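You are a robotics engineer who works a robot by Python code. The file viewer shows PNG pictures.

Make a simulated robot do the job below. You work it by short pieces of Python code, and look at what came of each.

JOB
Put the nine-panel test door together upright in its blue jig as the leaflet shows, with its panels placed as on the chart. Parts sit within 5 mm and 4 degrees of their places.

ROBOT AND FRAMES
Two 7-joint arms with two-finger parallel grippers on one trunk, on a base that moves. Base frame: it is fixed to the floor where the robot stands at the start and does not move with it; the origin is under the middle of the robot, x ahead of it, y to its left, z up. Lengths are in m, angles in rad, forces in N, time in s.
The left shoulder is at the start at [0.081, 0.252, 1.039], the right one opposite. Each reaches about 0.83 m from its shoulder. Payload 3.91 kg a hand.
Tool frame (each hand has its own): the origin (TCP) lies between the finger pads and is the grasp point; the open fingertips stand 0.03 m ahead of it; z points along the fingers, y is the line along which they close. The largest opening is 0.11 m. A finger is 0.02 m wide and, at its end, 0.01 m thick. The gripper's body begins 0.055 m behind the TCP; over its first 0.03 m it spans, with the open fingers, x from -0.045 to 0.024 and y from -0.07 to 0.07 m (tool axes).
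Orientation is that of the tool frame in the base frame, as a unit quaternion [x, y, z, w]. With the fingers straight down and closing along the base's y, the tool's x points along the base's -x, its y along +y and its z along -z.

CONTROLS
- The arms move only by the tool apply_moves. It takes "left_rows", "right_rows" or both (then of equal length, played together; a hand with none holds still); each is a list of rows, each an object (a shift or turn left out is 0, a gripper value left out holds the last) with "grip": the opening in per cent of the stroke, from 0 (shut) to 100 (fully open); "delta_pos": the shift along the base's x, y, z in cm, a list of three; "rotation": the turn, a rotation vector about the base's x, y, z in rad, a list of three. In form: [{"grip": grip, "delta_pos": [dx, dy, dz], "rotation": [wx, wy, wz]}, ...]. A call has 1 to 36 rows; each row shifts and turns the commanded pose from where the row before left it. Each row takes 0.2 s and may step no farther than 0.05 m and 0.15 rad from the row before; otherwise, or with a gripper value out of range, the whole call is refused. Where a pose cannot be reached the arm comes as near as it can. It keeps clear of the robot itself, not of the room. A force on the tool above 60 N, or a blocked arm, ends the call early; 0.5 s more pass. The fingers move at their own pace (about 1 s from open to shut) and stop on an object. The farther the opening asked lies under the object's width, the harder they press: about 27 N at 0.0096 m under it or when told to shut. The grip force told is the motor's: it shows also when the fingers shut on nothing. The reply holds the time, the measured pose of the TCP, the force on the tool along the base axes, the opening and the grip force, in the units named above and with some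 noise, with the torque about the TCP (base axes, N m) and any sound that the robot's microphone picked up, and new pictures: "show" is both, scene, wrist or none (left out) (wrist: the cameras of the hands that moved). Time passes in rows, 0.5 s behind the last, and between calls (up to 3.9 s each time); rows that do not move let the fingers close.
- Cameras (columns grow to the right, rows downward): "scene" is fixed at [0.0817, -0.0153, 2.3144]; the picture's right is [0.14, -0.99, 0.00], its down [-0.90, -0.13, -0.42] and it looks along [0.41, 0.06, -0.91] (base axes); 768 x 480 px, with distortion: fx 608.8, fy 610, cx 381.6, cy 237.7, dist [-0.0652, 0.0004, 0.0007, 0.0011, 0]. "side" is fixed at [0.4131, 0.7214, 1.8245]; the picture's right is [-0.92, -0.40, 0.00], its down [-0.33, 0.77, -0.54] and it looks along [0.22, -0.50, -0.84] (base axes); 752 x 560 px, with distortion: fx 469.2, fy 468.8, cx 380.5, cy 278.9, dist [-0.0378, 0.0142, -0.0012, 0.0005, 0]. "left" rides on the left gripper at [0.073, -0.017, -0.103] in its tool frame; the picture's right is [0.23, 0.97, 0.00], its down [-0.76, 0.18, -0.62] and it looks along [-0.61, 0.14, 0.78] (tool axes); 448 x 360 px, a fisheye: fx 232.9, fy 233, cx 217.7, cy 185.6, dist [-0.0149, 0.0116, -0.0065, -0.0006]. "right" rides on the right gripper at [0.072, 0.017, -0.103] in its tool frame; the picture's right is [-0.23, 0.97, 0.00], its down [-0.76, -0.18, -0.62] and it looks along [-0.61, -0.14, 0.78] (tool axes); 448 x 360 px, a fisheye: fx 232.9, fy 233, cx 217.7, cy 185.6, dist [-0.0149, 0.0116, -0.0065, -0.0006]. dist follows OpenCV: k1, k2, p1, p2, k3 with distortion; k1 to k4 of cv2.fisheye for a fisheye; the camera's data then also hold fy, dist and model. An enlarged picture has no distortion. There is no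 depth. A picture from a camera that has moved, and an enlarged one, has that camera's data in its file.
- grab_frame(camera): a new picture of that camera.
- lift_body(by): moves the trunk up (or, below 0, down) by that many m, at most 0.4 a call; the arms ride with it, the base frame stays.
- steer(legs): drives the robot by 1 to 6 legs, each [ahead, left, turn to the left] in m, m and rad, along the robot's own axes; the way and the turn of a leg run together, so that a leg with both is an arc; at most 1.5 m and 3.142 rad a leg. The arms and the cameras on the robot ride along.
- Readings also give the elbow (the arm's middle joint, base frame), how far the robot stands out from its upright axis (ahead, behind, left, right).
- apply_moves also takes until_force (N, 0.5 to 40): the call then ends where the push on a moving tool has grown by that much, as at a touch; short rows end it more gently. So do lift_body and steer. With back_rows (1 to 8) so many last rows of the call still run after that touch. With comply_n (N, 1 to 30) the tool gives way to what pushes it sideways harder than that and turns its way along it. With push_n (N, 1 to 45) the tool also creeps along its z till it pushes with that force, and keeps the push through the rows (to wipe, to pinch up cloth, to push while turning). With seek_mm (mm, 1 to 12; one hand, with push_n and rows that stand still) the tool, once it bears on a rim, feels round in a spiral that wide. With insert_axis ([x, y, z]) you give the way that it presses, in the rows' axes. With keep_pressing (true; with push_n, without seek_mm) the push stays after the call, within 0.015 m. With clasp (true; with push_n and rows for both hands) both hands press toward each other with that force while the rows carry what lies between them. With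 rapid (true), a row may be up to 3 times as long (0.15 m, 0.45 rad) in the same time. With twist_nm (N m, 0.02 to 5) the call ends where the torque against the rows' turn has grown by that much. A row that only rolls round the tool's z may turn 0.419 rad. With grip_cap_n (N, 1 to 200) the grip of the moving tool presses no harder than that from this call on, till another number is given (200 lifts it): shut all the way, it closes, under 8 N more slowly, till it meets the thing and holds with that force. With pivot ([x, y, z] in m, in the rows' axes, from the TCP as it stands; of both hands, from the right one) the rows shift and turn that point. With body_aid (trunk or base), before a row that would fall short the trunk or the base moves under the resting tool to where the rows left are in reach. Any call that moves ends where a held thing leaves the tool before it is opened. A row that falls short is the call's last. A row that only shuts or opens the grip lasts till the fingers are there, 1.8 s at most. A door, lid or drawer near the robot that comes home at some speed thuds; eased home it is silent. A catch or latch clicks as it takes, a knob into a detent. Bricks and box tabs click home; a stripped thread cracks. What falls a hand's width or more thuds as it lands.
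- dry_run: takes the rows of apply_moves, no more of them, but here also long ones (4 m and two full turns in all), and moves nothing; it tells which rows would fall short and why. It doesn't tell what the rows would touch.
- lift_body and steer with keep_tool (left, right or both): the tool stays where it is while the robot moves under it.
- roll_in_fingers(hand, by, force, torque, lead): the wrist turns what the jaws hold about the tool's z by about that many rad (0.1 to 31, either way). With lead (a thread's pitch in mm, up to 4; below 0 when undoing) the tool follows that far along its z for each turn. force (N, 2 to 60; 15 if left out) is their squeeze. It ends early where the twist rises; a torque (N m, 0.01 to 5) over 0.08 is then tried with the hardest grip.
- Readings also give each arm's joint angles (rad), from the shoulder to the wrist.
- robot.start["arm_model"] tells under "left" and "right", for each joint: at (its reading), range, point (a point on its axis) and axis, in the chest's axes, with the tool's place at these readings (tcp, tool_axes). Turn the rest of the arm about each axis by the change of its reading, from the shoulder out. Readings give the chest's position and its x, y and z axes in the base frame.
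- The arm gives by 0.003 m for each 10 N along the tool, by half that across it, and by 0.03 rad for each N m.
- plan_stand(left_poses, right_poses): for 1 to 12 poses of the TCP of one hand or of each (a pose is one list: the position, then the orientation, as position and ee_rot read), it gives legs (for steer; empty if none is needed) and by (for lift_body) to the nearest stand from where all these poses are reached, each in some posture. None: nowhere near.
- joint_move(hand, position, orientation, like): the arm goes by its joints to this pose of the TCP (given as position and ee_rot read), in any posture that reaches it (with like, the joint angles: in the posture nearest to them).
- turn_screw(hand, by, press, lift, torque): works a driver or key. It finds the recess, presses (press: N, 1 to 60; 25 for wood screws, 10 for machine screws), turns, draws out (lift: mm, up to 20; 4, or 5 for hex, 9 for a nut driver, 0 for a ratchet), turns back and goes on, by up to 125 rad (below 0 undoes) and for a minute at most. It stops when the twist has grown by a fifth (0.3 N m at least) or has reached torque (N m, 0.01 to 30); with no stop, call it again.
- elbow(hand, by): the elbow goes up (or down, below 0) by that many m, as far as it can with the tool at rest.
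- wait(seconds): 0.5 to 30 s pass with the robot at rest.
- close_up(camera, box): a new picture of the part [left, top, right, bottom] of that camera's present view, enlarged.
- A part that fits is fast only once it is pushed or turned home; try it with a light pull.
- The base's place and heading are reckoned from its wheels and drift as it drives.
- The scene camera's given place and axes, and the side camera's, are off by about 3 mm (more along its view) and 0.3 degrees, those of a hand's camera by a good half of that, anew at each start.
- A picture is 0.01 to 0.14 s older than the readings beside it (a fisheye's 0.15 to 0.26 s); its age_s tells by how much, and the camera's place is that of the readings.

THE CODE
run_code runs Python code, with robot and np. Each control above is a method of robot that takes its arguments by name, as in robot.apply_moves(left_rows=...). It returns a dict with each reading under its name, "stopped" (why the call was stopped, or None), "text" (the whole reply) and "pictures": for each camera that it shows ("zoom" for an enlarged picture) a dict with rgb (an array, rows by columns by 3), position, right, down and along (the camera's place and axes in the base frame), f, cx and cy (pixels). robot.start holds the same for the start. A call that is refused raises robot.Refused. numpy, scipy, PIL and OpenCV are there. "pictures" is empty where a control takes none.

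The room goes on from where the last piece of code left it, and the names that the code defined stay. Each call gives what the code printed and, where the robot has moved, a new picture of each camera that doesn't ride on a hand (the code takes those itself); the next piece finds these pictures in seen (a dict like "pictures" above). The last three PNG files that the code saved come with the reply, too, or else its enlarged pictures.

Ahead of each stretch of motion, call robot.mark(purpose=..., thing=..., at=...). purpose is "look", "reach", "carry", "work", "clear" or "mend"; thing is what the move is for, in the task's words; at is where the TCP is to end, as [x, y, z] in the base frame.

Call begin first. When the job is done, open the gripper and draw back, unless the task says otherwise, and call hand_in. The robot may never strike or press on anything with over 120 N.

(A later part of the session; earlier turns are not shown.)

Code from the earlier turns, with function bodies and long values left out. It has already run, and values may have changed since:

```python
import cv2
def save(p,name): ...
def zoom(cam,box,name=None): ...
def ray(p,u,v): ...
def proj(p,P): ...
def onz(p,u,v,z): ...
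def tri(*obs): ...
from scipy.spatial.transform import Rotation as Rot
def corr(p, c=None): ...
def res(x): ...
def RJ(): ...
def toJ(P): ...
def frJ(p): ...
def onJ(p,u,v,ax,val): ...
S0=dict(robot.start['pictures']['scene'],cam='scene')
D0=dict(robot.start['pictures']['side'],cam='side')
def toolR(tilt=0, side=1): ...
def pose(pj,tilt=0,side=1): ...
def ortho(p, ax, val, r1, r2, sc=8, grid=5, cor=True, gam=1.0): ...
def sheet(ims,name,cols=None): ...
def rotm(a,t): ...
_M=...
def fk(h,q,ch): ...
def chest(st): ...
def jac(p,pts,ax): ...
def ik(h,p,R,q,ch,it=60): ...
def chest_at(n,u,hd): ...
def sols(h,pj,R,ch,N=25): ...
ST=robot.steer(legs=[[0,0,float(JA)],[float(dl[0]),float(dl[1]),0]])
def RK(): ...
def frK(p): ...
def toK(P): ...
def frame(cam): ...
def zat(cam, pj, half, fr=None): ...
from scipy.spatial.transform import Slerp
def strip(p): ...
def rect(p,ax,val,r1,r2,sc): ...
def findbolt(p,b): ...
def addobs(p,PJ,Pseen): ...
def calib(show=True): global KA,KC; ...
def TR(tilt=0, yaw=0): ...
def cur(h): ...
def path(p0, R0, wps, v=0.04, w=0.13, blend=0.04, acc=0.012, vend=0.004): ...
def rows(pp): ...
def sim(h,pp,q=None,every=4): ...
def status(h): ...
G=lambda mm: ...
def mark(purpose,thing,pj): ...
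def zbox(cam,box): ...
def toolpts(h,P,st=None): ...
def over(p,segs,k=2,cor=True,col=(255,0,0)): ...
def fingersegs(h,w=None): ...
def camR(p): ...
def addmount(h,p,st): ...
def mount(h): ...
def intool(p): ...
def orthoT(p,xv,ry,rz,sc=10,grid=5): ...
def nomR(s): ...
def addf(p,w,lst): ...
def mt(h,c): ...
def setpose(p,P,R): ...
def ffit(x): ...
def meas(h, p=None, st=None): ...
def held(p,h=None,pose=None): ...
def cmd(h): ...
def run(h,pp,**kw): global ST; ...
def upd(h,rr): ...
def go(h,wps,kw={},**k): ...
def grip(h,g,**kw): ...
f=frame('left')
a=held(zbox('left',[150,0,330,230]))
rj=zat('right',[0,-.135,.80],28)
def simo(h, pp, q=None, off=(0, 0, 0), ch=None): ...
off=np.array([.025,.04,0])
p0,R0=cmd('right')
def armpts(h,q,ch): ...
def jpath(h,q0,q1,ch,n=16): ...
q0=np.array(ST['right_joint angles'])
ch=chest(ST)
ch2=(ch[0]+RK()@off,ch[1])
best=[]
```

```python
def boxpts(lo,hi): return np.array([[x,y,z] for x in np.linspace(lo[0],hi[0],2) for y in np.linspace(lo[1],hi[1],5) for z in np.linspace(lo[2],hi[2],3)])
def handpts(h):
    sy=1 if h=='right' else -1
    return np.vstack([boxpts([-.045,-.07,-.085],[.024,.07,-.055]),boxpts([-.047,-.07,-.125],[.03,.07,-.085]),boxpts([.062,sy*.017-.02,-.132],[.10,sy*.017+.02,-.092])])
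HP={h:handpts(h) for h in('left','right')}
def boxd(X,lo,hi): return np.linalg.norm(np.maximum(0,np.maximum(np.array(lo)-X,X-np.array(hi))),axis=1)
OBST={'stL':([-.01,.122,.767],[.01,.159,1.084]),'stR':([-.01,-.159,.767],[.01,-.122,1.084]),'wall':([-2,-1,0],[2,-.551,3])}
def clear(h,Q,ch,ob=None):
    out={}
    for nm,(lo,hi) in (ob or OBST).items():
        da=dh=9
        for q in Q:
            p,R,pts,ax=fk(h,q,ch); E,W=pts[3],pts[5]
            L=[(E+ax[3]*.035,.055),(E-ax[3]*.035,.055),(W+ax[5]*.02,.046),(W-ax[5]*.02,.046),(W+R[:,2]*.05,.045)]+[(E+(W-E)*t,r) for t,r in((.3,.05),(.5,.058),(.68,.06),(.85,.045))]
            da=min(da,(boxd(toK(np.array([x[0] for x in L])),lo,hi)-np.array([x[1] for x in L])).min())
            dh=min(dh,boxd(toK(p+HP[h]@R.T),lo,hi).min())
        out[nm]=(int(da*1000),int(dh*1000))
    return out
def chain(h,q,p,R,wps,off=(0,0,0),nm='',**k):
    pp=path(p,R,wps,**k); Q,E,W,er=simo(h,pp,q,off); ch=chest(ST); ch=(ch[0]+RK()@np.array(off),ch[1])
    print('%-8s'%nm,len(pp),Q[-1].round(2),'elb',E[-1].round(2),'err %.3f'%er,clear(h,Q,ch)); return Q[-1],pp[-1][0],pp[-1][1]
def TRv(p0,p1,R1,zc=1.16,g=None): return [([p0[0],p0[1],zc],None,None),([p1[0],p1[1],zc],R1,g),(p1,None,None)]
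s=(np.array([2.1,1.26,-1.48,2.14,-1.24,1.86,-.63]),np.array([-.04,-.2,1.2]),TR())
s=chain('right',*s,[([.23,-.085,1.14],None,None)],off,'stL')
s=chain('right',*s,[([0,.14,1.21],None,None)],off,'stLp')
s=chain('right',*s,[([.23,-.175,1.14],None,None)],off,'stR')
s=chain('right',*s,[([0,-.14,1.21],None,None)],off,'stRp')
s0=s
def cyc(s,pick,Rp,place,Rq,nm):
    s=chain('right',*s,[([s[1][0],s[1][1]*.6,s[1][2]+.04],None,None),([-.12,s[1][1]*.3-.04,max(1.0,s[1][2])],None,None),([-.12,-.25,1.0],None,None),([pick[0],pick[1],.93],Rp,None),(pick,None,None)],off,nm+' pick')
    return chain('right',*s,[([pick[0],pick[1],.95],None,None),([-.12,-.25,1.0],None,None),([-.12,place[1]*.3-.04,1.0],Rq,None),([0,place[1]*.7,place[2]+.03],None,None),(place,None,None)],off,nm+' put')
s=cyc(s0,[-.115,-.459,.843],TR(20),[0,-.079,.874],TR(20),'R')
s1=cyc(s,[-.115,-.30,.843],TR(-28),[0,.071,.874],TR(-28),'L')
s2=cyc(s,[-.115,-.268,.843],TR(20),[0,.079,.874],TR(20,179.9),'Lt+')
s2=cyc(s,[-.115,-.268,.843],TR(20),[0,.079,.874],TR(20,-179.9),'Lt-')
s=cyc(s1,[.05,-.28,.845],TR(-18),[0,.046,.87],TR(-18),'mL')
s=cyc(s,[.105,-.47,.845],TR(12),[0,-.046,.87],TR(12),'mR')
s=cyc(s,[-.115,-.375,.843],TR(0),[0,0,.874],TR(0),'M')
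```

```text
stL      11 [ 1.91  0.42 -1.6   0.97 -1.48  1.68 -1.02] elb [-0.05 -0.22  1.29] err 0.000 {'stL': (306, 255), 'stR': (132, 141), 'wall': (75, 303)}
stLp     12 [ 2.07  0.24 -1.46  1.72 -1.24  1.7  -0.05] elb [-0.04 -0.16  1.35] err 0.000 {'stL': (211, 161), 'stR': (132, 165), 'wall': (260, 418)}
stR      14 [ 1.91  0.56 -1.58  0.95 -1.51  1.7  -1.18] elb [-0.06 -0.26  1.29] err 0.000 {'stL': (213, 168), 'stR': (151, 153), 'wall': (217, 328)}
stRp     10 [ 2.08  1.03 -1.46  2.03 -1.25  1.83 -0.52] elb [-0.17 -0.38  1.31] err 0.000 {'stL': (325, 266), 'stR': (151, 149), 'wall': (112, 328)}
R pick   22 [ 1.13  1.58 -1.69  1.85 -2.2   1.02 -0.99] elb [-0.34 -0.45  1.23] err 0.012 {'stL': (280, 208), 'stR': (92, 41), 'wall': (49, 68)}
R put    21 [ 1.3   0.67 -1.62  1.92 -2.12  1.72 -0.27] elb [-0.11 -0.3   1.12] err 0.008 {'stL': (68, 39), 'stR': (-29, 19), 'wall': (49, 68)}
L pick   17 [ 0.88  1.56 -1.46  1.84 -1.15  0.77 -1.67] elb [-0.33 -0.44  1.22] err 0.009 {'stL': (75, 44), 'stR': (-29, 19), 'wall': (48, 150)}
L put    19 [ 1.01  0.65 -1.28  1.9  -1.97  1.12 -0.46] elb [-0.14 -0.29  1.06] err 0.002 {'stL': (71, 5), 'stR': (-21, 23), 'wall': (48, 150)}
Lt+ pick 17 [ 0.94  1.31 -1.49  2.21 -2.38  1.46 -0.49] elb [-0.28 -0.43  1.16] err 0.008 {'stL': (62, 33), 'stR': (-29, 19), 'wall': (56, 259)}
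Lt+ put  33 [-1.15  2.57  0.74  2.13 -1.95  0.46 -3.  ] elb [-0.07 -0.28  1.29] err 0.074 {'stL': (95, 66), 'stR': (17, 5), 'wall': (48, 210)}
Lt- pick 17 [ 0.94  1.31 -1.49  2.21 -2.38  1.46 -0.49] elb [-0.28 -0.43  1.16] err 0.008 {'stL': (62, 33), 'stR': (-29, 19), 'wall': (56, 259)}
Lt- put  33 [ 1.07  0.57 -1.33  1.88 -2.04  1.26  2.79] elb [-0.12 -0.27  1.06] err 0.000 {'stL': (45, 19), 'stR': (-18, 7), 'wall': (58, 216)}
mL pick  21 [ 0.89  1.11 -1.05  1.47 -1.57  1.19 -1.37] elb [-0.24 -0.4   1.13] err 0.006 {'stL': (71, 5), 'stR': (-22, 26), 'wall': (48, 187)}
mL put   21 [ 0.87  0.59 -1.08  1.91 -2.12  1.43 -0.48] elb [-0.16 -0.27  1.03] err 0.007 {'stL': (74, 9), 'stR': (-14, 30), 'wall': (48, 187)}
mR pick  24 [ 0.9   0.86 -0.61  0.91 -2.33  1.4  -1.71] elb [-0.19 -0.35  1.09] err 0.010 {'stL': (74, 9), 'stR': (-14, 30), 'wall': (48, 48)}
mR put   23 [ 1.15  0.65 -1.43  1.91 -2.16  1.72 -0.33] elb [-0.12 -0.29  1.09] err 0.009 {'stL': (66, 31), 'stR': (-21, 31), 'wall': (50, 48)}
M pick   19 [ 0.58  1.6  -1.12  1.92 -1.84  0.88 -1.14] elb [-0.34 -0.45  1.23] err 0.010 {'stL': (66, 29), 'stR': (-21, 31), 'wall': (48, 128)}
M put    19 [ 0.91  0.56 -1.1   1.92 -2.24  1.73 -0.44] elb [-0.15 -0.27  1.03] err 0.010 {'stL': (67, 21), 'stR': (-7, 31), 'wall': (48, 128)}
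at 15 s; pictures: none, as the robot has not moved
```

```python
def swivel(h,q,p,R,ch,step=0.05,n=80):
    # all postures for this pose that join the given one
    q,_=ik(h,frK(p),RK()@R,q,ch); out=[q]; rng=_M[h]['rng']
    for sg in(1,-1):
        qq=q.copy(); prev=None; L=[]
        for i in range(n):
            pp_,RR,pts,ax=fk(h,qq,ch); N=np.linalg.svd(jac(pp_,pts,ax))[2][-1]
            N=N*np.sign(N[2])*sg if prev is None else N*np.sign(N@prev)
            prev=N; q2=qq+N*step
            if (q2<rng[:,0]).any() or (q2>rng[:,1]).any(): break
            qq,e=ik(h,frK(p),RK()@R,q2,ch); L.append(qq)
        out=out+L if sg==1 else L[::-1]+out
    return np.array(out)
for nm,p,R in(('R',[0,-.079,.874],TR(20)),('M',[0,0,.874],TR(0)),('L',[0,.071,.874],TR(-28)),('c1',[-.115,-.459,.843],TR(20)),('a3',[.105,-.47,.845],TR(12))):
    print(nm)
    for q in swivel('right',[1.3,.67,-1.62,1.92,-2.12,1.72,-.27],p,R,ch2)[::6]:
        print('  ',q.round(2),toK(fk('right',q,ch2)[2][3]).round(2),clear('right',[q],ch2))
```

```text
R
   [ 2.01  0.3  -2.56  1.92 -1.65  0.99 -0.03] [-0.04 -0.19  1.3 ] {'stL': (89, 61), 'stR': (9, 19), 'wall': (274, 448)}
   [ 1.9   0.42 -2.4   1.92 -1.75  1.15 -0.06] [-0.05 -0.23  1.27] {'stL': (89, 61), 'stR': (-5, 19), 'wall': (242, 448)}
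   [ 1.78  0.52 -2.22  1.92 -1.84  1.31 -0.1 ] [-0.06 -0.26  1.23] {'stL': (88, 61), 'stR': (-19, 19), 'wall': (219, 448)}
   [ 1.64  0.6  -2.04  1.92 -1.93  1.45 -0.14] [-0.07 -0.28  1.2 ] {'stL': (87, 61), 'stR': (-29, 19), 'wall': (205, 448)}
   [ 1.49  0.65 -1.85  1.92 -2.01  1.59 -0.2 ] [-0.09 -0.29  1.16] {'stL': (86, 61), 'stR': (-33, 19), 'wall': (198, 448)}
   [ 1.33  0.67 -1.65  1.92 -2.1   1.71 -0.26] [-0.1  -0.29  1.13] {'stL': (85, 61), 'stR': (-30, 19), 'wall': (198, 448)}
   [ 1.17  0.67 -1.46  1.92 -2.2   1.82 -0.34] [-0.12 -0.29  1.09] {'stL': (84, 61), 'stR': (-25, 19), 'wall': (198, 448)}
   [ 1.02  0.64 -1.27  1.92 -2.31  1.92 -0.42] [-0.14 -0.29  1.06] {'stL': (82, 61), 'stR': (-19, 19), 'wall': (199, 448)}
M
   [ 2.04  0.25 -2.56  1.92 -1.58  0.62 -0.04] [-0.04 -0.18  1.31] {'stL': (75, 21), 'stR': (28, 75), 'wall': (290, 503)}
   [ 1.94  0.37 -2.41  1.92 -1.68  0.79 -0.05] [-0.04 -0.21  1.28] {'stL': (75, 21), 'stR': (12, 75), 'wall': (256, 503)}
   [ 1.82  0.48 -2.24  1.92 -1.76  0.96 -0.09] [-0.05 -0.24  1.25] {'stL': (74, 21), 'stR': (-1, 75), 'wall': (232, 503)}
   [ 1.68  0.56 -2.05  1.92 -1.84  1.11 -0.13] [-0.06 -0.27  1.21] {'stL': (73, 21), 'stR': (-13, 75), 'wall': (216, 503)}
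   [ 1.53  0.61 -1.86  1.92 -1.91  1.25 -0.17] [-0.08 -0.28  1.17] {'stL': (73, 21), 'stR': (-21, 75), 'wall': (208, 503)}
   [ 1.37  0.64 -1.67  1.92 -1.99  1.38 -0.23] [-0.09 -0.29  1.13] {'stL': (71, 21), 'stR': (-23, 75), 'wall': (207, 503)}
   [ 1.21  0.64 -1.47  1.92 -2.07  1.5  -0.29] [-0.11 -0.29  1.1 ] {'stL': (70, 21), 'stR': (-19, 75), 'wall': (207, 503)}
   [ 1.05  0.61 -1.28  1.92 -2.15  1.63 -0.36] [-0.13 -0.28  1.06] {'stL': (69, 21), 'stR': (-14, 75), 'wall': (208, 503)}
   [ 0.9   0.56 -1.09  1.92 -2.25  1.74 -0.45] [-0.15 -0.27  1.03] {'stL': (67, 21), 'stR': (-6, 75), 'wall': (216, 503)}
   [ 0.77  0.49 -0.92  1.92 -2.37  1.85 -0.55] [-0.18 -0.25  1.  ] {'stL': (65, 21), 'stR': (3, 75), 'wall': (231, 503)}
   [ 0.65  0.39 -0.76  1.92 -2.5   1.95 -0.67] [-0.2  -0.22  0.97] {'stL': (63, 21), 'stR': (14, 75), 'wall': (252, 503)}
L
   [ 1.97  0.32 -2.54  1.9  -1.55  0.17 -0.16] [-0.04 -0.2   1.29] {'stL': (71, 5), 'stR': (-1, 92), 'wall': (267, 521)}
   [ 1.86  0.44 -2.38  1.9  -1.64  0.33 -0.18] [-0.05 -0.24  1.26] {'stL': (71, 5), 'stR': (-16, 92), 'wall': (237, 521)}
   [ 1.73  0.54 -2.2   1.9  -1.71  0.49 -0.22] [-0.06 -0.26  1.22] {'stL': (71, 5), 'stR': (-29, 92), 'wall': (215, 521)}
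   [ 1.59  0.61 -2.01  1.9  -1.76  0.64 -0.27] [-0.08 -0.28  1.18] {'stL': (71, 5), 'stR': (-35, 92), 'wall': (202, 521)}
   [ 1.43  0.66 -1.81  1.9  -1.82  0.78 -0.32] [-0.09 -0.29  1.15] {'stL': (71, 5), 'stR': (-34, 92), 'wall': (197, 521)}
   [ 1.27  0.68 -1.61  1.9  -1.88  0.91 -0.37] [-0.11 -0.3   1.11] {'stL': (71, 5), 'stR': (-30, 92), 'wall': (198, 521)}
   [ 1.11  0.67 -1.41  1.9  -1.93  1.04 -0.42] [-0.13 -0.29  1.08] {'stL': (71, 5), 'stR': (-24, 92), 'wall': (196, 521)}
   [ 0.95  0.63 -1.21  1.9  -2.    1.17 -0.48] [-0.15 -0.29  1.05] {'stL': (71, 5), 'stR': (-17, 92), 'wall': (199, 521)}
   [ 0.8   0.57 -1.02  1.9  -2.07  1.3  -0.55] [-0.17 -0.27  1.02] {'stL': (71, 5), 'stR': (-8, 92), 'wall': (209, 521)}
   [ 0.67  0.49 -0.84  1.9  -2.15  1.43 -0.63] [-0.2  -0.25  0.99] {'stL': (71, 5), 'stR': (1, 92), 'wall': (227, 521)}
   [ 0.56  0.38 -0.67  1.9  -2.25  1.57 -0.73] [-0.22 -0.22  0.96] {'stL': (71, 5), 'stR': (12, 92), 'wall': (253, 521)}
   [ 0.46  0.25 -0.51  1.9  -2.36  1.69 -0.84] [-0.24 -0.18  0.94] {'stL': (71, 5), 'stR': (25, 92), 'wall': (287, 521)}
   [ 0.4   0.1  -0.38  1.9  -2.5   1.8  -0.97] [-0.26 -0.14  0.93] {'stL': (71, 5), 'stR': (38, 92), 'wall': (327, 521)}
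   [ 0.35 -0.04 -0.25  1.9  -2.64  1.89 -1.11] [-0.28 -0.09  0.92] {'stL': (71, 5), 'stR': (41, 92), 'wall': (371, 521)}
   [ 0.32 -0.19 -0.14  1.9  -2.8   1.96 -1.27] [-0.29 -0.05  0.93] {'stL': (71, 5), 'stR': (40, 92), 'wall': (416, 521)}
c1
   [ 2.02  1.6  -2.56  1.85 -2.2   1.03 -1.  ] [-0.34 -0.45  1.22] {'stL': (467, 447), 'stR': (201, 174), 'wall': (50, 68)}
   [ 1.8   1.59 -2.35  1.85 -2.2   1.03 -1.  ] [-0.34 -0.45  1.23] {'stL': (467, 447), 'stR': (202, 174), 'wall': (50, 68)}
   [ 1.59  1.59 -2.14  1.85 -2.2   1.02 -0.99] [-0.34 -0.45  1.23] {'stL': (467, 447), 'stR': (202, 174), 'wall': (50, 68)}
   [ 1.37  1.58 -1.93  1.85 -2.2   1.02 -0.99] [-0.34 -0.45  1.23] {'stL': (467, 447), 'stR': (202, 174), 'wall': (50, 68)}
   [ 1.16  1.58 -1.72  1.85 -2.2   1.02 -0.99] [-0.34 -0.45  1.23] {'stL': (467, 447), 'stR': (202, 174), 'wall': (50, 68)}
   [ 0.95  1.58 -1.51  1.85 -2.19  1.02 -0.99] [-0.34 -0.45  1.23] {'stL': (467, 447), 'stR': (202, 174), 'wall': (50, 68)}
   [ 0.73  1.58 -1.3   1.85 -2.19  1.01 -0.98] [-0.34 -0.45  1.23] {'stL': (467, 447), 'stR': (202, 174), 'wall': (50, 68)}
   [ 0.52  1.59 -1.08  1.85 -2.19  1.01 -0.98] [-0.34 -0.45  1.23] {'stL': (467, 447), 'stR': (202, 174), 'wall': (50, 68)}
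   [ 0.31  1.59 -0.87  1.85 -2.19  1.01 -0.98] [-0.34 -0.45  1.23] {'stL': (467, 447), 'stR': (202, 174), 'wall': (50, 68)}
   [ 0.09  1.59 -0.66  1.85 -2.19  1.   -0.97] [-0.34 -0.45  1.23] {'stL': (467, 447), 'stR': (202, 174), 'wall': (50, 68)}
   [-0.12  1.6  -0.46  1.85 -2.19  0.99 -0.97] [-0.33 -0.45  1.23] {'stL': (467, 447), 'stR': (202, 174), 'wall': (49, 68)}
   [-0.35  1.63 -0.26  1.85 -2.18  0.97 -0.95] [-0.33 -0.44  1.24] {'stL': (468, 447), 'stR': (202, 174), 'wall': (49, 68)}
   [-0.55  1.73 -0.15  1.85 -2.15  0.87 -0.87] [-0.3  -0.44  1.26] {'stL': (469, 447), 'stR': (204, 174), 'wall': (49, 68)}
   [-0.66  1.9  -0.18  1.85 -2.12  0.71 -0.73] [-0.26 -0.43  1.29] {'stL': (471, 447), 'stR': (206, 174), 'wall': (56, 68)}
   [-0.75  2.07 -0.24  1.85 -2.12  0.56 -0.57] [-0.22 -0.41  1.31] {'stL': (474, 447), 'stR': (209, 174), 'wall': (72, 68)}
   [-0.83  2.22 -0.3   1.85 -2.18  0.42 -0.38] [-0.18 -0.38  1.32] {'stL': (468, 447), 'stR': (205, 174), 'wall': (92, 68)}
   [-0.89  2.33 -0.36  1.85 -2.29  0.32 -0.16] [-0.15 -0.36  1.33] {'stL': (459, 447), 'stR': (195, 174), 'wall': (94, 68)}
   [-0.93  2.41 -0.4   1.85 -2.45  0.26  0.07] [-0.13 -0.34  1.33] {'stL': (453, 447), 'stR': (187, 174), 'wall': (94, 68)}
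a3
   [ 1.75  0.86 -2.54  0.91 -1.12  0.82 -1.61] [-0.13 -0.35  1.22] {'stL': (435, 475), 'stR': (178, 207), 'wall': (54, 48)}
   [ 1.67  0.91 -2.33  0.91 -1.29  0.89 -1.58] [-0.14 -0.36  1.21] {'stL': (448, 475), 'stR': (182, 207), 'wall': (54, 48)}
   [ 1.58  0.96 -2.11  0.91 -1.45  0.97 -1.56] [-0.15 -0.37  1.19] {'stL': (458, 475), 'stR': (184, 207), 'wall': (54, 48)}
   [ 1.48  0.98 -1.88  0.91 -1.59  1.04 -1.55] [-0.16 -0.37  1.18] {'stL': (466, 475), 'stR': (186, 207), 'wall': (54, 48)}
   [ 1.36  1.   -1.65  0.91 -1.72  1.11 -1.56] [-0.17 -0.37  1.16] {'stL': (467, 475), 'stR': (187, 207), 'wall': (54, 48)}
   [ 1.24  0.99 -1.41  0.91 -1.85  1.17 -1.58] [-0.18 -0.37  1.15] {'stL': (467, 475), 'stR': (186, 207), 'wall': (54, 48)}
   [ 1.13  0.97 -1.18  0.91 -1.98  1.24 -1.6 ] [-0.18 -0.37  1.13] {'stL': (463, 475), 'stR': (185, 207), 'wall': (54, 48)}
   [ 1.03  0.94 -0.94  0.91 -2.11  1.31 -1.64] [-0.19 -0.37  1.11] {'stL': (454, 475), 'stR': (183, 207), 'wall': (54, 48)}
   [ 0.94  0.89 -0.71  0.91 -2.26  1.37 -1.68] [-0.19 -0.36  1.1 ] {'stL': (442, 475), 'stR': (179, 207), 'wall': (55, 48)}
   [ 0.87  0.83 -0.49  0.91 -2.41  1.43 -1.74] [-0.19 -0.35  1.08] {'stL': (426, 475), 'stR': (173, 207), 'wall': (55, 48)}
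   [ 0.82  0.75 -0.28  0.91 -2.58  1.49 -1.82] [-0.19 -0.33  1.06] {'stL': (407, 475), 'stR': (166, 207), 'wall': (55, 48)}
   [ 0.8   0.66 -0.08  0.91 -2.76  1.53 -1.9 ] [-0.18 -0.31  1.05] {'stL': (384, 475), 'stR': (150, 207), 'wall': (55, 48)}
at 15 s; pictures: none, as the robot has not moved
```

```python
def foreview(p,h,st,sc=2.5):
    P,R,pts,ax=fk(h,st[h+'_joint angles'],chest(st)); W=pts[5]; a=ax[4]*np.sign(ax[4]@(pts[3]-W)); q=corr(p)
    v=W+a*.1-q['position']; b=np.cross(a,v); b/=np.linalg.norm(b)
    s=(np.arange(int(440*sc))/sc-70)/1000; t=(np.arange(int(180*sc))/sc-90)/1000; S,T=np.meshgrid(s,t)
    uv=proj(q,(W+S[...,None]*a+T[...,None]*b).reshape(-1,3)).reshape(S.shape+(2,)).astype(np.float32)
    im=np.ascontiguousarray(cv2.remap(np.asarray(p['rgb']).astype(np.uint8),uv[...,0],uv[...,1],cv2.INTER_CUBIC))
    for x in range(-60,370,20):
        for y in range(-80,90,10): cv2.circle(im,(int((x+70)*sc),int((y+90)*sc)),1,(255,0,0) if y%50 else (255,255,0),-1)
        cv2.putText(im,str(x),(int((x+70)*sc)-10,12),0,.4,(0,255,0),1)
    print(h,'across . joint6 axis',round(abs(b@ax[5]),2),'view . forearm',round(abs(v@a)/np.linalg.norm(v),2)); return im
sheet([foreview(S0,'left',robot.start),foreview(D0,'left',robot.start),foreview(S0,'right',robot.start)],'a.png',1)
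sheet([foreview(frame('scene'),'right',ST),foreview(D0,'right',robot.start)],'b.png',1)
```

```text
left across . joint6 axis 0.92 view . forearm 0.55
left across . joint6 axis 0.99 view . forearm 0.3
right across . joint6 axis 0.93 view . forearm 0.28
right across . joint6 axis 0.84 view . forearm 0.02
right across . joint6 axis 0.41 view . forearm 0.81
at 15 s; pictures: a.png, b.png
```

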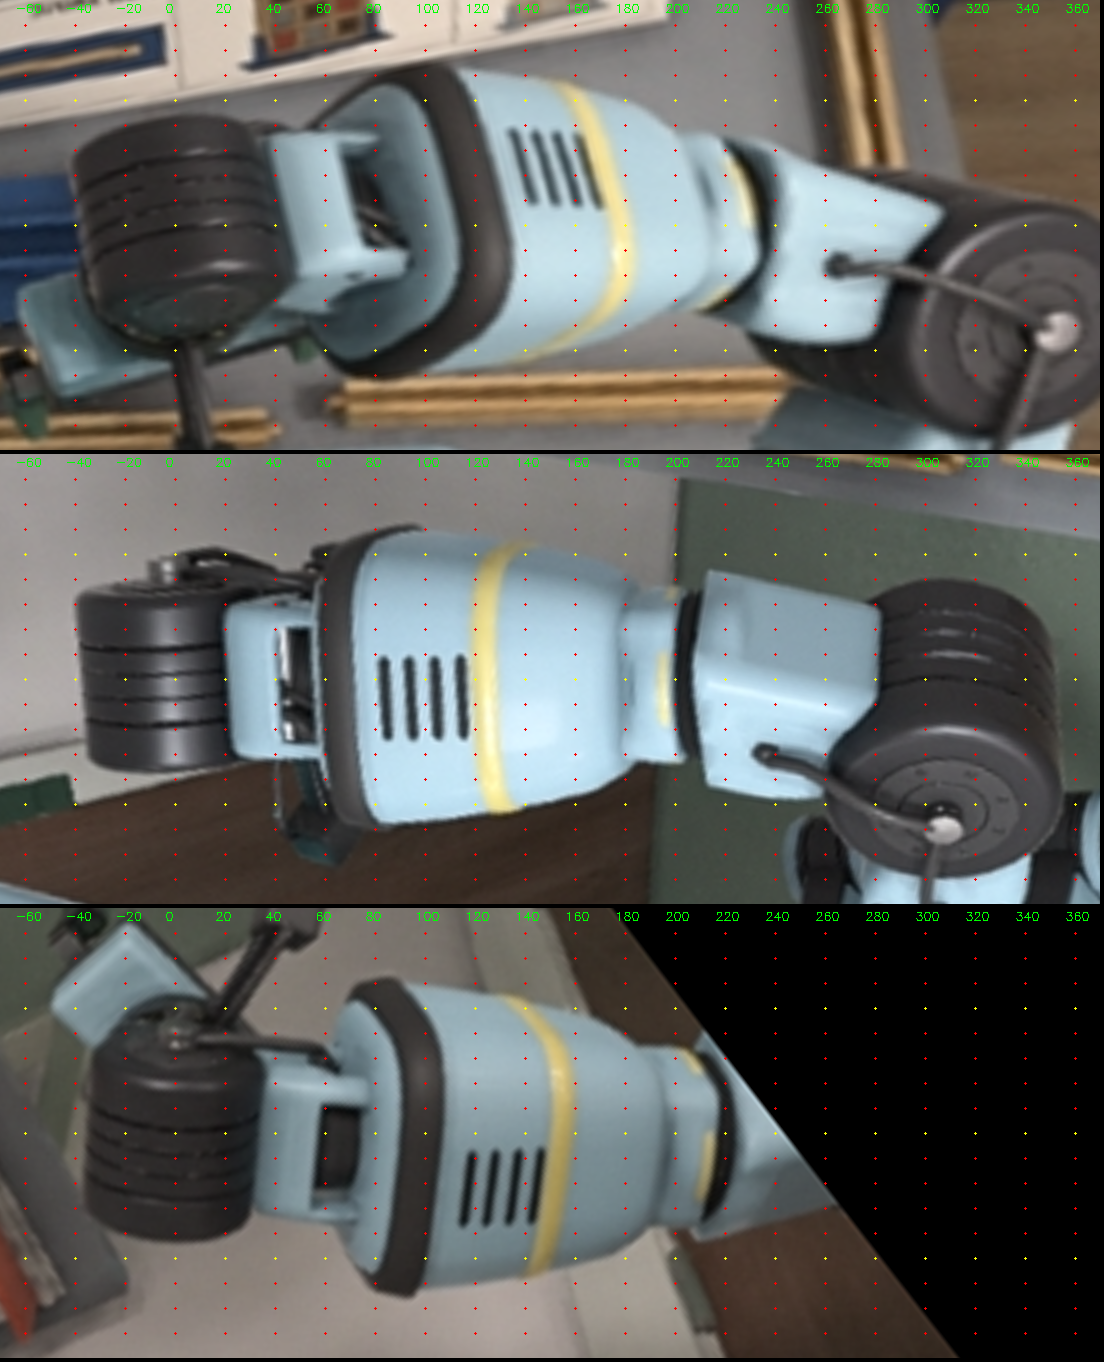

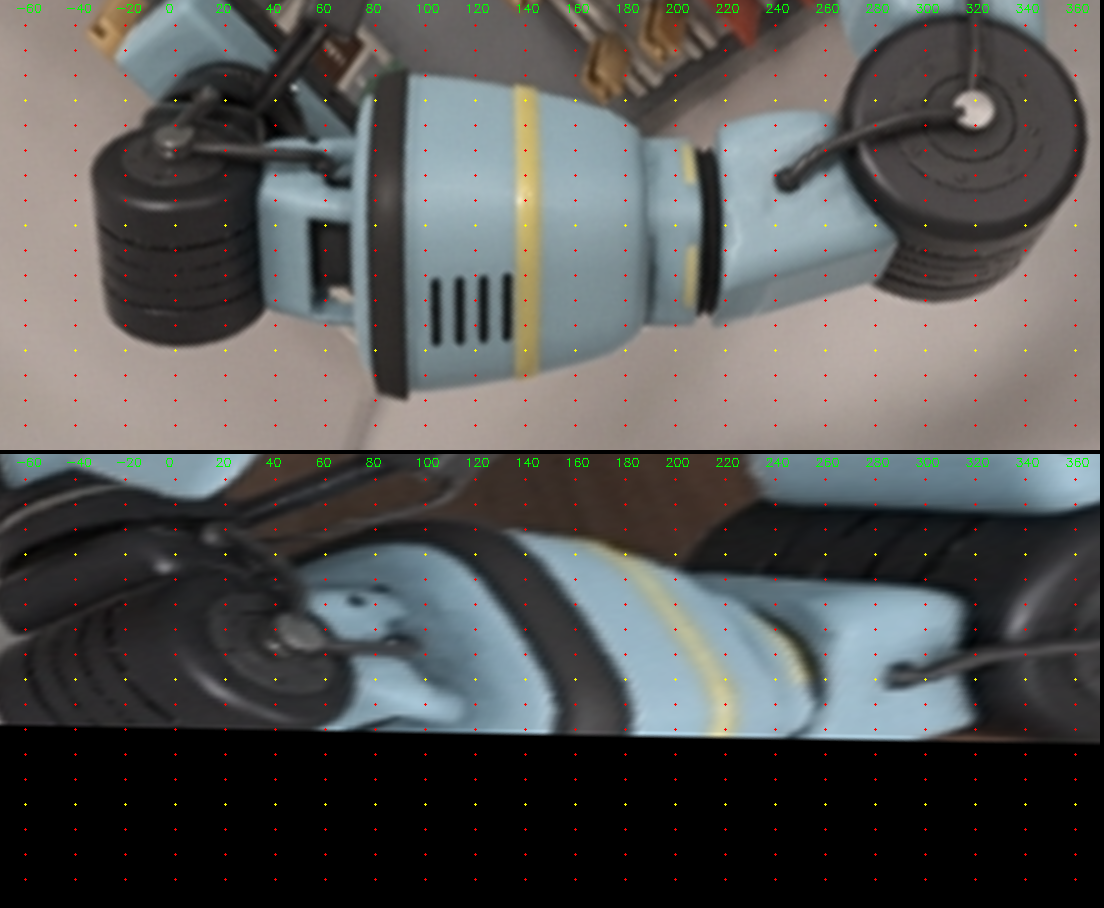

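```python
qs=[[1.588,-0.126,-1.943,1.567,1.391,-1.225,0.187],[1.449,-0.168,-2.042,1.405,1.309,-1.122,0.136],[1.496,-0.152,-1.953,1.194,1.442,-1.162,-0.147],[1.45,-0.171,-1.967,1.131,1.422,-1.14,-0.175]]
ps=[[-.0858,-.005,.88],[-.0858,-.005,.804],[0,0,.835],[0,0,.813]]
for i in range(3):
    Q,_,_,_=simo('left',path(ps[i],TR(),[(ps[i+1],None,None)],v=.01),qs[i]); print((np.array(qs[i+1])-Q[-1]).round(3))
def armsph(pts,ax,R):
    E,W=pts[3],pts[5]; a=ax[4]*np.sign(ax[4]@(E-W)); b=ax[5]; c=np.cross(a,b); X=[];r=[]
    for s_,rr in((.075,.062),(.09,.066),(.115,.062),(.14,.058),(.18,.046),(.23,.048)):
        for t in np.linspace(0,2*np.pi,20,endpoint=False): X.append(W+a*s_+rr*(np.cos(t)*b+np.sin(t)*c)); r.append(0)
    for x,rr in[(E+ax[3]*.03,.052),(E-ax[3]*.03,.052),(W+b*.018,.04),(W-b*.018,.04),(W+R[:,2]*.05,.043),(W+a*.04,.04)]: X.append(x); r.append(rr)
    return np.array(X),np.array(r)
def clear(h,Q,ch,ob=None):
    out={}; XX=[];rr=[];HH=[]
    for q in Q:
        p,R,pts,ax=fk(h,q,ch); X,r=armsph(pts,ax,R); XX.append(toK(X)); rr.append(r); HH.append(toK(p+HP[h]@R.T))
    XX=np.vstack(XX); rr=np.concatenate(rr); HH=np.vstack(HH)
    for nm,(lo,hi) in (ob or OBST).items(): out[nm]=(int((boxd(XX,lo,hi)-rr).min()*1000),int(boxd(HH,lo,hi).min()*1000))
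    return out
def chs(n,u):
    r=toK(list(ST['robot x, y, heading'][:2])+[0]); c=chest(ST); return (c[0]+RK()@[n-r[0],u-r[1],0],c[1])
for st in((-.445,.135),(-.47,.13),(-.50,.12),(-.47,.18)):
    c=chs(*st); print(st)
    for nm,p,R,q7 in(('R20',[0,-.079,.874],TR(20),-.3),('R30',[0,-.079,.874],TR(30),-.3),('mR20',[0,-.046,.87],TR(20),-.3),('M-',[0,.005,.874],TR(-8,180),2.5),('L-',[0,.075,.874],TR(13,180),2.5),('rail',[0,0,.9],TR(0,180),2.5)):
        Q=swivel('right',[1.0,.5,-1.2,1.5,-2.1,1.6,q7],p,R,c)[::7]
        print('  ',nm,' '.join('%.2f:%d'%(toK(fk('right',q,c)[2][3])[2],min(min(v) for v in clear('right',[q],c).values())) for q in Q))
    print('   reach',[(nm,round(float(np.linalg.norm(frK(np.array(p)-.1897*R[:,2])-(c[0]+c[1]@[.02,-.252,0]))),3)) for nm,p,R in(('b1',[.05,-.28,.87],TR()),('b2',[.05,-.375,.87],TR(20)),('b3',[.05,-.47,.87],TR(20)),('a1',[.105,-.28,.845],TR()),('a2',[.105,-.375,.845],TR(20)),('a3',[.105,-.47,.845],TR(25)))])
print('max reach',max(np.linalg.norm(fk('right',[1,1,0,x,0,0,0],ch)[2][5]-fk('right',[1,1,0,x,0,0,0],ch)[2][1]) for x in np.linspace(.035,.5,20)))
```

```text
[ 0.002 -0.001  0.     0.002 -0.001  0.002  0.004]
[-0.001  0.005  0.006  0.009 -0.006 -0.003  0.005]
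[-0.     0.003  0.007  0.006 -0.006 -0.005  0.003]
(-0.445, 0.135)
   R20 1.29:6 1.26:0 1.22:0 1.18:0 1.14:0 1.10:0 1.07:0 1.03:0
   R30 1.28:27 1.25:14 1.21:0 1.17:0 1.13:0 1.10:0 1.06:7
   mR20 1.29:28 1.26:17 1.22:5 1.18:0 1.14:0 1.10:0 1.06:10 1.03:13
   M- 1.30:40 1.27:34 1.23:20 1.19:4 1.15:2 1.11:2 1.07:5 1.04:19 1.00:31
   L- 1.30:15 1.28:15 1.24:15 1.20:8 1.16:3 1.12:2 1.08:3 1.04:15 1.01:15 0.98:15 0.96:15 0.96:15
   rail 1.32:21 1.29:21 1.25:13 1.21:4 1.17:0 1.13:0 1.09:0 1.05:0 1.02:11 0.99:19
   reach [('b1', 0.54), ('b2', 0.553), ('b3', 0.593), ('a1', 0.597), ('a2', 0.61), ('a3', 0.642)]
(-0.47, 0.13)
   R20 1.29:13 1.26:0 1.22:0 1.18:0 1.15:0 1.11:0 1.07:0 1.04:0
   R30 1.27:31 1.25:17 1.21:7 1.17:0 1.14:0 1.10:7 1.07:8
   mR20 1.28:28 1.25:21 1.22:12 1.18:0 1.14:0 1.10:7 1.07:11 1.04:18
   M- 1.29:40 1.27:38 1.23:24 1.19:9 1.15:4 1.11:4 1.08:14 1.04:26 1.01:36 0.99:36
   L- 1.29:15 1.27:15 1.24:15 1.20:11 1.16:4 1.13:4 1.09:11 1.05:15 1.02:15 0.99:15 0.98:15 0.97:15
   rail 1.32:21 1.29:21 1.25:14 1.21:10 1.17:0 1.13:0 1.09:0 1.05:8 1.02:13 1.00:21
   reach [('b1', 0.56), ('b2', 0.574), ('b3', 0.611), ('a1', 0.619), ('a2', 0.631), ('a3', 0.661)]
(-0.5, 0.12)
   R20 1.27:11 1.25:3 1.21:0 1.18:0 1.14:0 1.11:0 1.07:0 1.04:6 1.02:15
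   R30 1.26:31 1.23:19 1.20:14 1.17:10 1.13:9 1.10:10 1.07:16 1.04:26
   mR20 1.27:28 1.25:26 1.21:17 1.18:12 1.14:11 1.11:11 1.07:16 1.05:26 1.02:28
   M- 1.28:40 1.25:40 1.22:30 1.19:17 1.15:12 1.11:17 1.08:25 1.05:32 1.02:37 1.00:35
   L- 1.28:15 1.26:15 1.23:15 1.20:15 1.17:15 1.13:14 1.09:15 1.06:15 1.03:15 1.01:15 0.99:15
   rail 1.31:21 1.28:21 1.25:17 1.21:12 1.17:8 1.13:3 1.10:8 1.06:11 1.03:16 1.01:21 0.99:21
   reach [('b1', 0.585), ('b2', 0.597), ('b3', 0.632), ('a1', 0.643), ('a2', 0.655), ('a3', 0.683)]
(-0.47, 0.18)
   R20 1.29:12 1.25:0 1.22:0 1.18:0 1.14:0 1.11:0 1.07:0 1.04:6 1.01:15
   R30 1.27:31 1.24:17 1.21:12 1.17:8 1.14:8 1.10:9 1.07:15
   mR20 1.28:28 1.25:21 1.21:15 1.18:10 1.14:10 1.10:11 1.07:16 1.03:26 1.01:28
   M- 1.29:40 1.26:38 1.23:27 1.19:13 1.15:8 1.11:14 1.08:24 1.04:31 1.01:37 0.99:35
   L- 1.29:15 1.27:15 1.24:15 1.20:15 1.16:11 1.12:12 1.08:15 1.05:15 1.02:15 0.99:15 0.97:15 0.96:15
   rail 1.31:21 1.28:21 1.25:14 1.21:11 1.17:8 1.13:4 1.09:8 1.06:11 1.02:17 1.00:21
   reach [('b1', 0.577), ('b2', 0.592), ('b3', 0.636), ('a1', 0.633), ('a2', 0.648), ('a3', 0.683)]
max reach 0.6427801740737452
at 15 s; pictures: none, as the robot has not moved
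```

```python
def offto(n,u):
    r=toK(list(ST['robot x, y, heading'][:2])+[0]); return np.array([n-r[0],u-r[1],0])
ZR=[.803,.893,.983]
def half(R0,R1): return Slerp([0,1],Rot.from_matrix([R0,R1]))(.5).as_matrix()
def turnvia(R0,R1):
    # intermediate orientation (camera toward +n) if the camera changes sides
    return TR(0,-90) if R0[1,0]*R1[1,0]<0 else None
def wp_pick(p0,R0,pick,Rp,g,first=None):
    zz=max(p0[2]+.045,.97); v=turnvia(R0,Rp); w=[]
    w+=[(first if first is not None else [p0[0],p0[1],p0[2]+.045],R0,None),([-.115,p0[1]*.5,zz],R0,g)]
    if v is not None: w+=[([-.125,-.22,zz],R0,None),([-.125,-.29,.97],v,None),([pick[0],pick[1],.93],Rp,None)]
    else: w+=[([-.115,-.24,max(.96,zz-.05)],None,None),([pick[0],pick[1],.92],Rp,None)]
    return w+[(pick,None,None)]
def wp_put(p0,R0,hov,Rq,zc=None):
    zz=zc or max(hov[2]+.02,.97); v=turnvia(R0,Rq); w=[([p0[0],p0[1],.95],R0,None)]
    if v is not None: w+=[([-.125,-.32,zz],v,None),([-.125,-.22,zz],Rq,None)]
    else: w+=[([-.115,min(-.24,p0[1]+.03),zz],Rq,None)]
    return w+[([-.115,hov[1]*.8,zz],None,None),([0,hov[1],max(zz-.02,hov[2]+.015)],None,None),(hov,None,None)]
def cyc(s,pick,Rp,hov,place,Rq,nm,o):
    s=chain('right',*s,wp_pick(s[1],s[2],pick,Rp,None),o,nm+' pick')
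    return chain('right',*s,wp_put(s[1],s[2],hov,Rq)+[(place,None,None)],o,nm+' put')
o=offto(-.48,.115); c=chs(-.48,.115)
for q3 in(-2.3,-1.0):
    Q=swivel('right',[1.0,.5,-1.2,1.5,-2.1,1.6,-.3],[0,-.05,.9],TR(30),c); q=Q[np.argmin(abs(Q[:,2]-q3))]; s=(q,np.array([0,-.05,.9]),TR(30)); print(q.round(2))
    s=cyc(s,[-.115,-.459,.843],TR(30),[0,-.067,.89],[0,-.079,.874],TR(30),'R',o)
    s=cyc(s,[.05,-.37,.845],TR(22),[0,-.04,.965],[0,-.043,.87],TR(22),'mR',o)
    s=cyc(s,[-.115,-.292,.843],TR(13,180),[0,.065,.89],[0,.079,.874],TR(13,180),'L',o)
    s=cyc(s,[.05,-.28,.845],TR(0,180),[0,.044,.965],[0,.046,.87],TR(0,180),'mL',o)
    s=cyc(s,[-.115,-.375,.843],TR(-8,180),[0,0,.96],[0,0,.874],TR(-8,180),'M',o)
    s=chain('right',*s,[([0,0,.93],None,None),([-.129,.06,.9],TR(0,180),None),([-.129,.06,.79],None,None)],o,'R2')
    s=chain('right',*s,[([-.129,.06,1.1],None,None),([0,0,1.15],None,None),([0,0,.9],None,None)],o,'R2 put')
    s=cyc(s,[-.06,-.363,.843],TR(15),[0,-.067,.98],[0,-.079,.964],TR(15),'R1',o)
    s=cyc(s,[.05,-.467,.845],TR(20),[0,-.04,1.055],[0,-.043,.96],TR(20),'mR1',o)
    s=cyc(s,[-.06,-.459,.843],TR(15),[0,.065,.98],[0,.079,.964],TR(15,180),'L1',o)
    s=cyc(s,[.105,-.28,.845],TR(0,180),[0,.044,1.055],[0,.046,.96],TR(0,180),'mL1',o)
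```

```text
[ 1.84  0.14 -2.3   1.39 -1.54  1.37 -0.35]
R pick   20 [ 1.89  1.13 -2.56  1.64 -2.11  1.03 -0.73] elb [-0.3  -0.43  1.24] err 0.000 {'stL': (32, 10), 'stR': (46, 35), 'wall': (44, 80)}
R put    21 [ 1.73  0.25 -2.2   1.39 -1.7   1.42 -0.37] elb [-0.14 -0.2   1.22] err 0.000 {'stL': (48, 32), 'stR': (12, 31), 'wall': (37, 80)}
mR pick  19 [ 1.68  0.69 -2.27  1.05 -1.63  1.04 -1.07] elb [-0.2  -0.33  1.2 ] err 0.000 {'stL': (59, 34), 'stR': (11, 0), 'wall': (99, 159)}
mR put   23 [ 1.72  0.23 -2.17  1.38 -1.65  1.32 -0.37] elb [-0.14 -0.19  1.22] err 0.000 {'stL': (47, 17), 'stR': (15, 35), 'wall': (56, 159)}
L pick   39 [ 1.8   1.2  -2.33  1.75 -1.43  0.75  1.97] elb [-0.32 -0.44  1.23] err 0.000 {'stL': (48, 15), 'stR': (15, 16), 'wall': (38, 129)}
L put    19 [ 1.81  0.18 -2.26  1.39 -1.22  0.71  2.6 ] elb [-0.13 -0.17  1.24] err 0.000 {'stL': (31, 11), 'stR': (32, 35), 'wall': (38, 131)}
mL pick  20 [ 1.76  0.67 -2.37  1.12 -1.15  0.87  1.87] elb [-0.19 -0.33  1.22] err 0.000 {'stL': (31, 11), 'stR': (35, 35), 'wall': (66, 170)}
mL put   22 [ 1.89  0.07 -2.43  1.38 -1.17  0.79  2.65] elb [-0.13 -0.14  1.27] err 0.000 {'stL': (27, 28), 'stR': (53, 34), 'wall': (68, 170)}
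M pick   19 [ 1.97  1.15 -2.56  1.73 -1.77  0.85  2.23] elb [-0.31 -0.43  1.25] err 0.000 {'stL': (27, 28), 'stR': (53, 34), 'wall': (42, 89)}
M put    21 [ 1.94  0.07 -2.52  1.42 -1.19  0.84  2.67] elb [-0.13 -0.14  1.28] err 0.000 {'stL': (47, 58), 'stR': (45, 35), 'wall': (37, 89)}
R2       11 [ 1.81 -0.04 -2.57  1.59 -1.38  0.58  3.  ] elb [-0.13 -0.11  1.24] err 0.027 {'stL': (47, 29), 'stR': (45, 33), 'wall': (317, 462)}
R2 put   21 [ 2.04  0.12 -2.55  1.5  -1.05  0.71  2.56] elb [-0.14 -0.16  1.31] err 0.027 {'stL': (56, 29), 'stR': (43, 21), 'wall': (275, 450)}
R1 pick  39 [ 1.92  0.93 -2.55  1.58 -1.73  0.88 -0.82] elb [-0.25 -0.39  1.25] err 0.000 {'stL': (72, 74), 'stR': (43, 21), 'wall': (45, 148)}
R1 put   18 [ 2.01  0.4  -2.24  1.61 -1.46  1.24 -0.45] elb [-0.15 -0.25  1.3 ] err 0.000 {'stL': (115, 56), 'stR': (37, 13), 'wall': (51, 158)}
mR1 pick 21 [ 1.62  0.7  -2.36  0.72 -1.33  0.93 -1.48] elb [-0.2  -0.34  1.19] err 0.000 {'stL': (117, 58), 'stR': (37, 13), 'wall': (87, 60)}
mR1 put  26 [ 1.99  0.25 -2.25  1.54 -1.43  1.3  -0.39] elb [-0.14 -0.2   1.3 ] err 0.000 {'stL': (67, 24), 'stR': (66, 49), 'wall': (33, 60)}
L1 pick  20 [ 1.88  1.04 -2.54  1.36 -1.61  0.83 -1.17] elb [-0.28 -0.42  1.24] err 0.000 {'stL': (67, 20), 'stR': (63, 34), 'wall': (54, 62)}
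L1 put   41 [ 1.94  0.29 -2.13  1.53 -1.21  0.84  2.63] elb [-0.14 -0.21  1.29] err 0.000 {'stL': (37, 13), 'stR': (69, 39), 'wall': (35, 62)}
mL1 pick 22 [ 1.61  0.49 -2.26  0.68 -1.01  1.02  1.64] elb [-0.17 -0.27  1.18] err 0.000 {'stL': (37, 13), 'stR': (61, 35), 'wall': (63, 170)}
mL1 put  25 [ 2.03  0.18 -2.27  1.51 -1.2   0.97  2.68] elb [-0.14 -0.17  1.32] err 0.000 {'stL': (34, 28), 'stR': (61, 55), 'wall': (62, 170)}
[ 1.22  0.29 -1.32  1.39 -2.37  2.   -0.6 ]
R pick   20 [ 1.39  1.27 -1.85  1.64 -2.25  1.24 -0.88] elb [-0.35 -0.45  1.19] err 0.000 {'stL': (28, 10), 'stR': (18, 35), 'wall': (41, 80)}
R put    21 [ 1.44  0.36 -1.74  1.39 -2.06  1.72 -0.46] elb [-0.16 -0.23  1.14] err 0.000 {'stL': (47, 32), 'stR': (0, 31), 'wall': (37, 80)}
mR pick  19 [ 1.4   0.78 -1.68  1.05 -2.    1.27 -1.14] elb [-0.22 -0.35  1.15] err 0.000 {'stL': (58, 34), 'stR': (1, 0), 'wall': (87, 159)}
mR put   23 [ 1.44  0.34 -1.7   1.38 -2.    1.63 -0.45] elb [-0.16 -0.22  1.14] err 0.000 {'stL': (46, 17), 'stR': (2, 35), 'wall': (52, 159)}
L pick   39 [ 1.22  1.28 -1.59  1.75 -1.61  0.97  1.99] elb [-0.36 -0.45  1.18] err 0.000 {'stL': (46, 15), 'stR': (2, 16), 'wall': (39, 129)}
L put    19 [ 1.36  0.33 -1.55  1.39 -1.81  1.2   2.63] elb [-0.16 -0.22  1.12] err 0.000 {'stL': (31, 11), 'stR': (4, 35), 'wall': (39, 131)}
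mL pick  20 [ 1.36  0.79 -1.56  1.12 -1.71  1.21  1.93] elb [-0.23 -0.35  1.15] err 0.000 {'stL': (31, 11), 'stR': (8, 35), 'wall': (55, 170)}
mL put   22 [ 1.3   0.3  -1.46  1.38 -1.99  1.46  2.64] elb [-0.17 -0.21  1.11] err 0.000 {'stL': (27, 28), 'stR': (17, 35), 'wall': (56, 170)}
M pick   19 [ 1.13  1.3  -1.47  1.73 -1.97  1.17  2.12] elb [-0.37 -0.45  1.18] err 0.000 {'stL': (27, 28), 'stR': (18, 35), 'wall': (40, 89)}
M put    21 [ 1.32  0.36 -1.48  1.42 -2.03  1.57  2.64] elb [-0.17 -0.23  1.11] err 0.000 {'stL': (47, 58), 'stR': (6, 35), 'wall': (36, 89)}
R2       11 [ 1.08  0.37 -1.57  1.69 -2.23  1.42  2.94] elb [-0.21 -0.23  1.05] err 0.000 {'stL': (47, 31), 'stR': (6, 33), 'wall': (248, 462)}
R2 put   21 [ 1.24  0.42 -1.29  1.5  -2.04  1.59  2.58] elb [-0.19 -0.25  1.1 ] err 0.023 {'stL': (72, 46), 'stR': (0, 21), 'wall': (236, 450)}
R1 pick  39 [ 1.11  1.11 -1.36  1.58 -2.1   1.33 -1.01] elb [-0.32 -0.42  1.15] err 0.000 {'stL': (72, 74), 'stR': (0, 21), 'wall': (41, 148)}
R1 put   18 [ 1.39  0.53 -1.35  1.61 -2.02  1.84 -0.55] elb [-0.18 -0.28  1.14] err 0.000 {'stL': (113, 56), 'stR': (9, 13), 'wall': (44, 158)}
mR1 pick 21 [ 1.26  0.78 -1.34  0.72 -2.08  1.23 -1.52] elb [-0.24 -0.35  1.13] err 0.000 {'stL': (115, 58), 'stR': (9, 13), 'wall': (69, 60)}
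mR1 put  26 [ 1.55  0.41 -1.6   1.54 -1.9   1.77 -0.44] elb [-0.15 -0.24  1.18] err 0.000 {'stL': (66, 24), 'stR': (29, 49), 'wall': (33, 60)}
L1 pick  20 [ 1.33  1.19 -1.67  1.36 -1.92  1.12 -1.23] elb [-0.33 -0.43  1.18] err 0.000 {'stL': (66, 20), 'stR': (29, 34), 'wall': (46, 62)}
L1 put   41 [ 1.52  0.39 -1.52  1.53 -1.68  1.28  2.69] elb [-0.15 -0.24  1.17] err 0.000 {'stL': (37, 13), 'stR': (32, 39), 'wall': (36, 62)}
mL1 pick 22 [ 1.4   0.56 -1.56  0.68 -1.62  1.22  1.7 ] elb [-0.18 -0.29  1.14] err 0.000 {'stL': (37, 13), 'stR': (32, 35), 'wall': (53, 170)}
mL1 put  25 [ 1.9   0.26 -2.08  1.51 -1.38  1.12  2.73] elb [-0.14 -0.2   1.28] err 0.000 {'stL': (34, 28), 'stR': (66, 55), 'wall': (52, 170)}
at 15 s; pictures: none, as the robot has not moved
```

```python
fl=strip(frame('left'))
KP=np.array([[0,.14,.88],[0,-.14,.88],[0,.12,.8],[0,-.12,.8],[0,.12,1.08],[0,-.12,1.08],[0,0,.95]])
for P,t,y in(([-.17,.30,1.0],35,35),([-.17,.30,1.0],55,35),([-.15,.32,.98],60,30),([-.16,.33,1.0],65,25),([-.18,.28,.95],60,40)):
    pp=path(*cmd('left'),[([0,0,.87],TR(),None),([-.11,.08,.95],None,None),(P,TR(t,y),None)]); Q,E,W,er=simo('left',pp)
    print(P,t,y,len(pp),Q[-1].round(2),E[-1].round(2),W[-1].round(2),round(er,3),robot.dry_run(left_rows=rows(pp))['text'][:120])
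    for o_ in(offto(-.38,.14),offto(-.48,.115)):
        c_=held(fl,'left',(frK(P+o_),RK()@TR(t,y))); print('    ',proj(c_,frK(KP)).round().astype(int).tolist())
```

```text
[-0.17, 0.3, 1.0] 35 35 15 [ 2.18  1.3  -2.57  2.51  1.02 -0.53  0.34] [-0.28  0.67  1.26] [-0.17  0.42  1.13] 0.068 left hand would fall short: row 10, 11, 12, 13, 14 (row 10: joint 4 at its end (1 is at the shoulder); short by 0.033 m 
     [[204, 156], [134, 179], [204, 121], [144, 150], [179, 272], [122, 254], [155, 201]]
     [[250, 173], [169, 189], [246, 139], [178, 161], [231, 277], [161, 261], [198, 211]]
[-0.17, 0.3, 1.0] 55 35 15 [ 1.92  1.59 -2.57  2.51  0.42 -0.12  0.5 ] [-0.37  0.68  1.22] [-0.23  0.46  1.07] 0.052 left hand would fall short: row 9, 10, 11, 12, 13, 14 (row 9: joint 4 at its end (1 is at the shoulder); short by 0.016 
     [[216, 101], [146, 115], [217, 63], [156, 86], [187, 216], [134, 191], [166, 141]]
     [[263, 118], [181, 124], [261, 82], [191, 96], [236, 220], [172, 196], [209, 150]]
[-0.15, 0.32, 0.98] 60 30 15 [ 1.7   1.63 -2.35  2.51  0.84 -0.07  0.01] [-0.38  0.69  1.22] [-0.23  0.46  1.07] 0.018 left hand would fall short: row 9, 10, 11, 12, 13, 14 (row 9: joint 4 at its end (1 is at the shoulder); short by 0.004 
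     [[213, 98], [154, 108], [216, 58], [163, 79], [185, 212], [143, 183], [170, 136]]
     [[265, 114], [190, 116], [264, 76], [199, 88], [236, 216], [179, 187], [213, 144]]
[-0.16, 0.33, 1.0] 65 25 15 [ 2.03  1.82 -2.57  2.5   2.14 -0.29 -1.34] [-0.44  0.68  1.2 ] [-0.23  0.49  1.08] 0.017 left hand would fall short: row 9, 10, 11, 12, 13, 14 (row 9: joint 4 at its end (1 is at the shoulder); short by 0.014 
     [[234, 79], [177, 89], [236, 40], [186, 61], [205, 188], [165, 161], [192, 115]]
     [[285, 95], [212, 97], [284, 58], [222, 70], [255, 194], [201, 167], [235, 124]]
[-0.18, 0.28, 0.95] 60 40 15 [ 1.55  1.3  -2.57  2.51 -1.02 -0.6   1.81] [-0.29  0.67  1.2 ] [-0.28  0.42  1.02] 0.032 left hand would fall short: row 9, 10, 11, 12, 13, 14 (row 9: joint 4 at its end (1 is at the shoulder); short by 0.005 
     [[213, 115], [135, 115], [214, 70], [146, 84], [183, 231], [125, 194], [158, 148]]
     [[260, 130], [172, 123], [259, 89], [182, 94], [230, 230], [163, 197], [201, 155]]
at 15 s; pictures: scene, side
```

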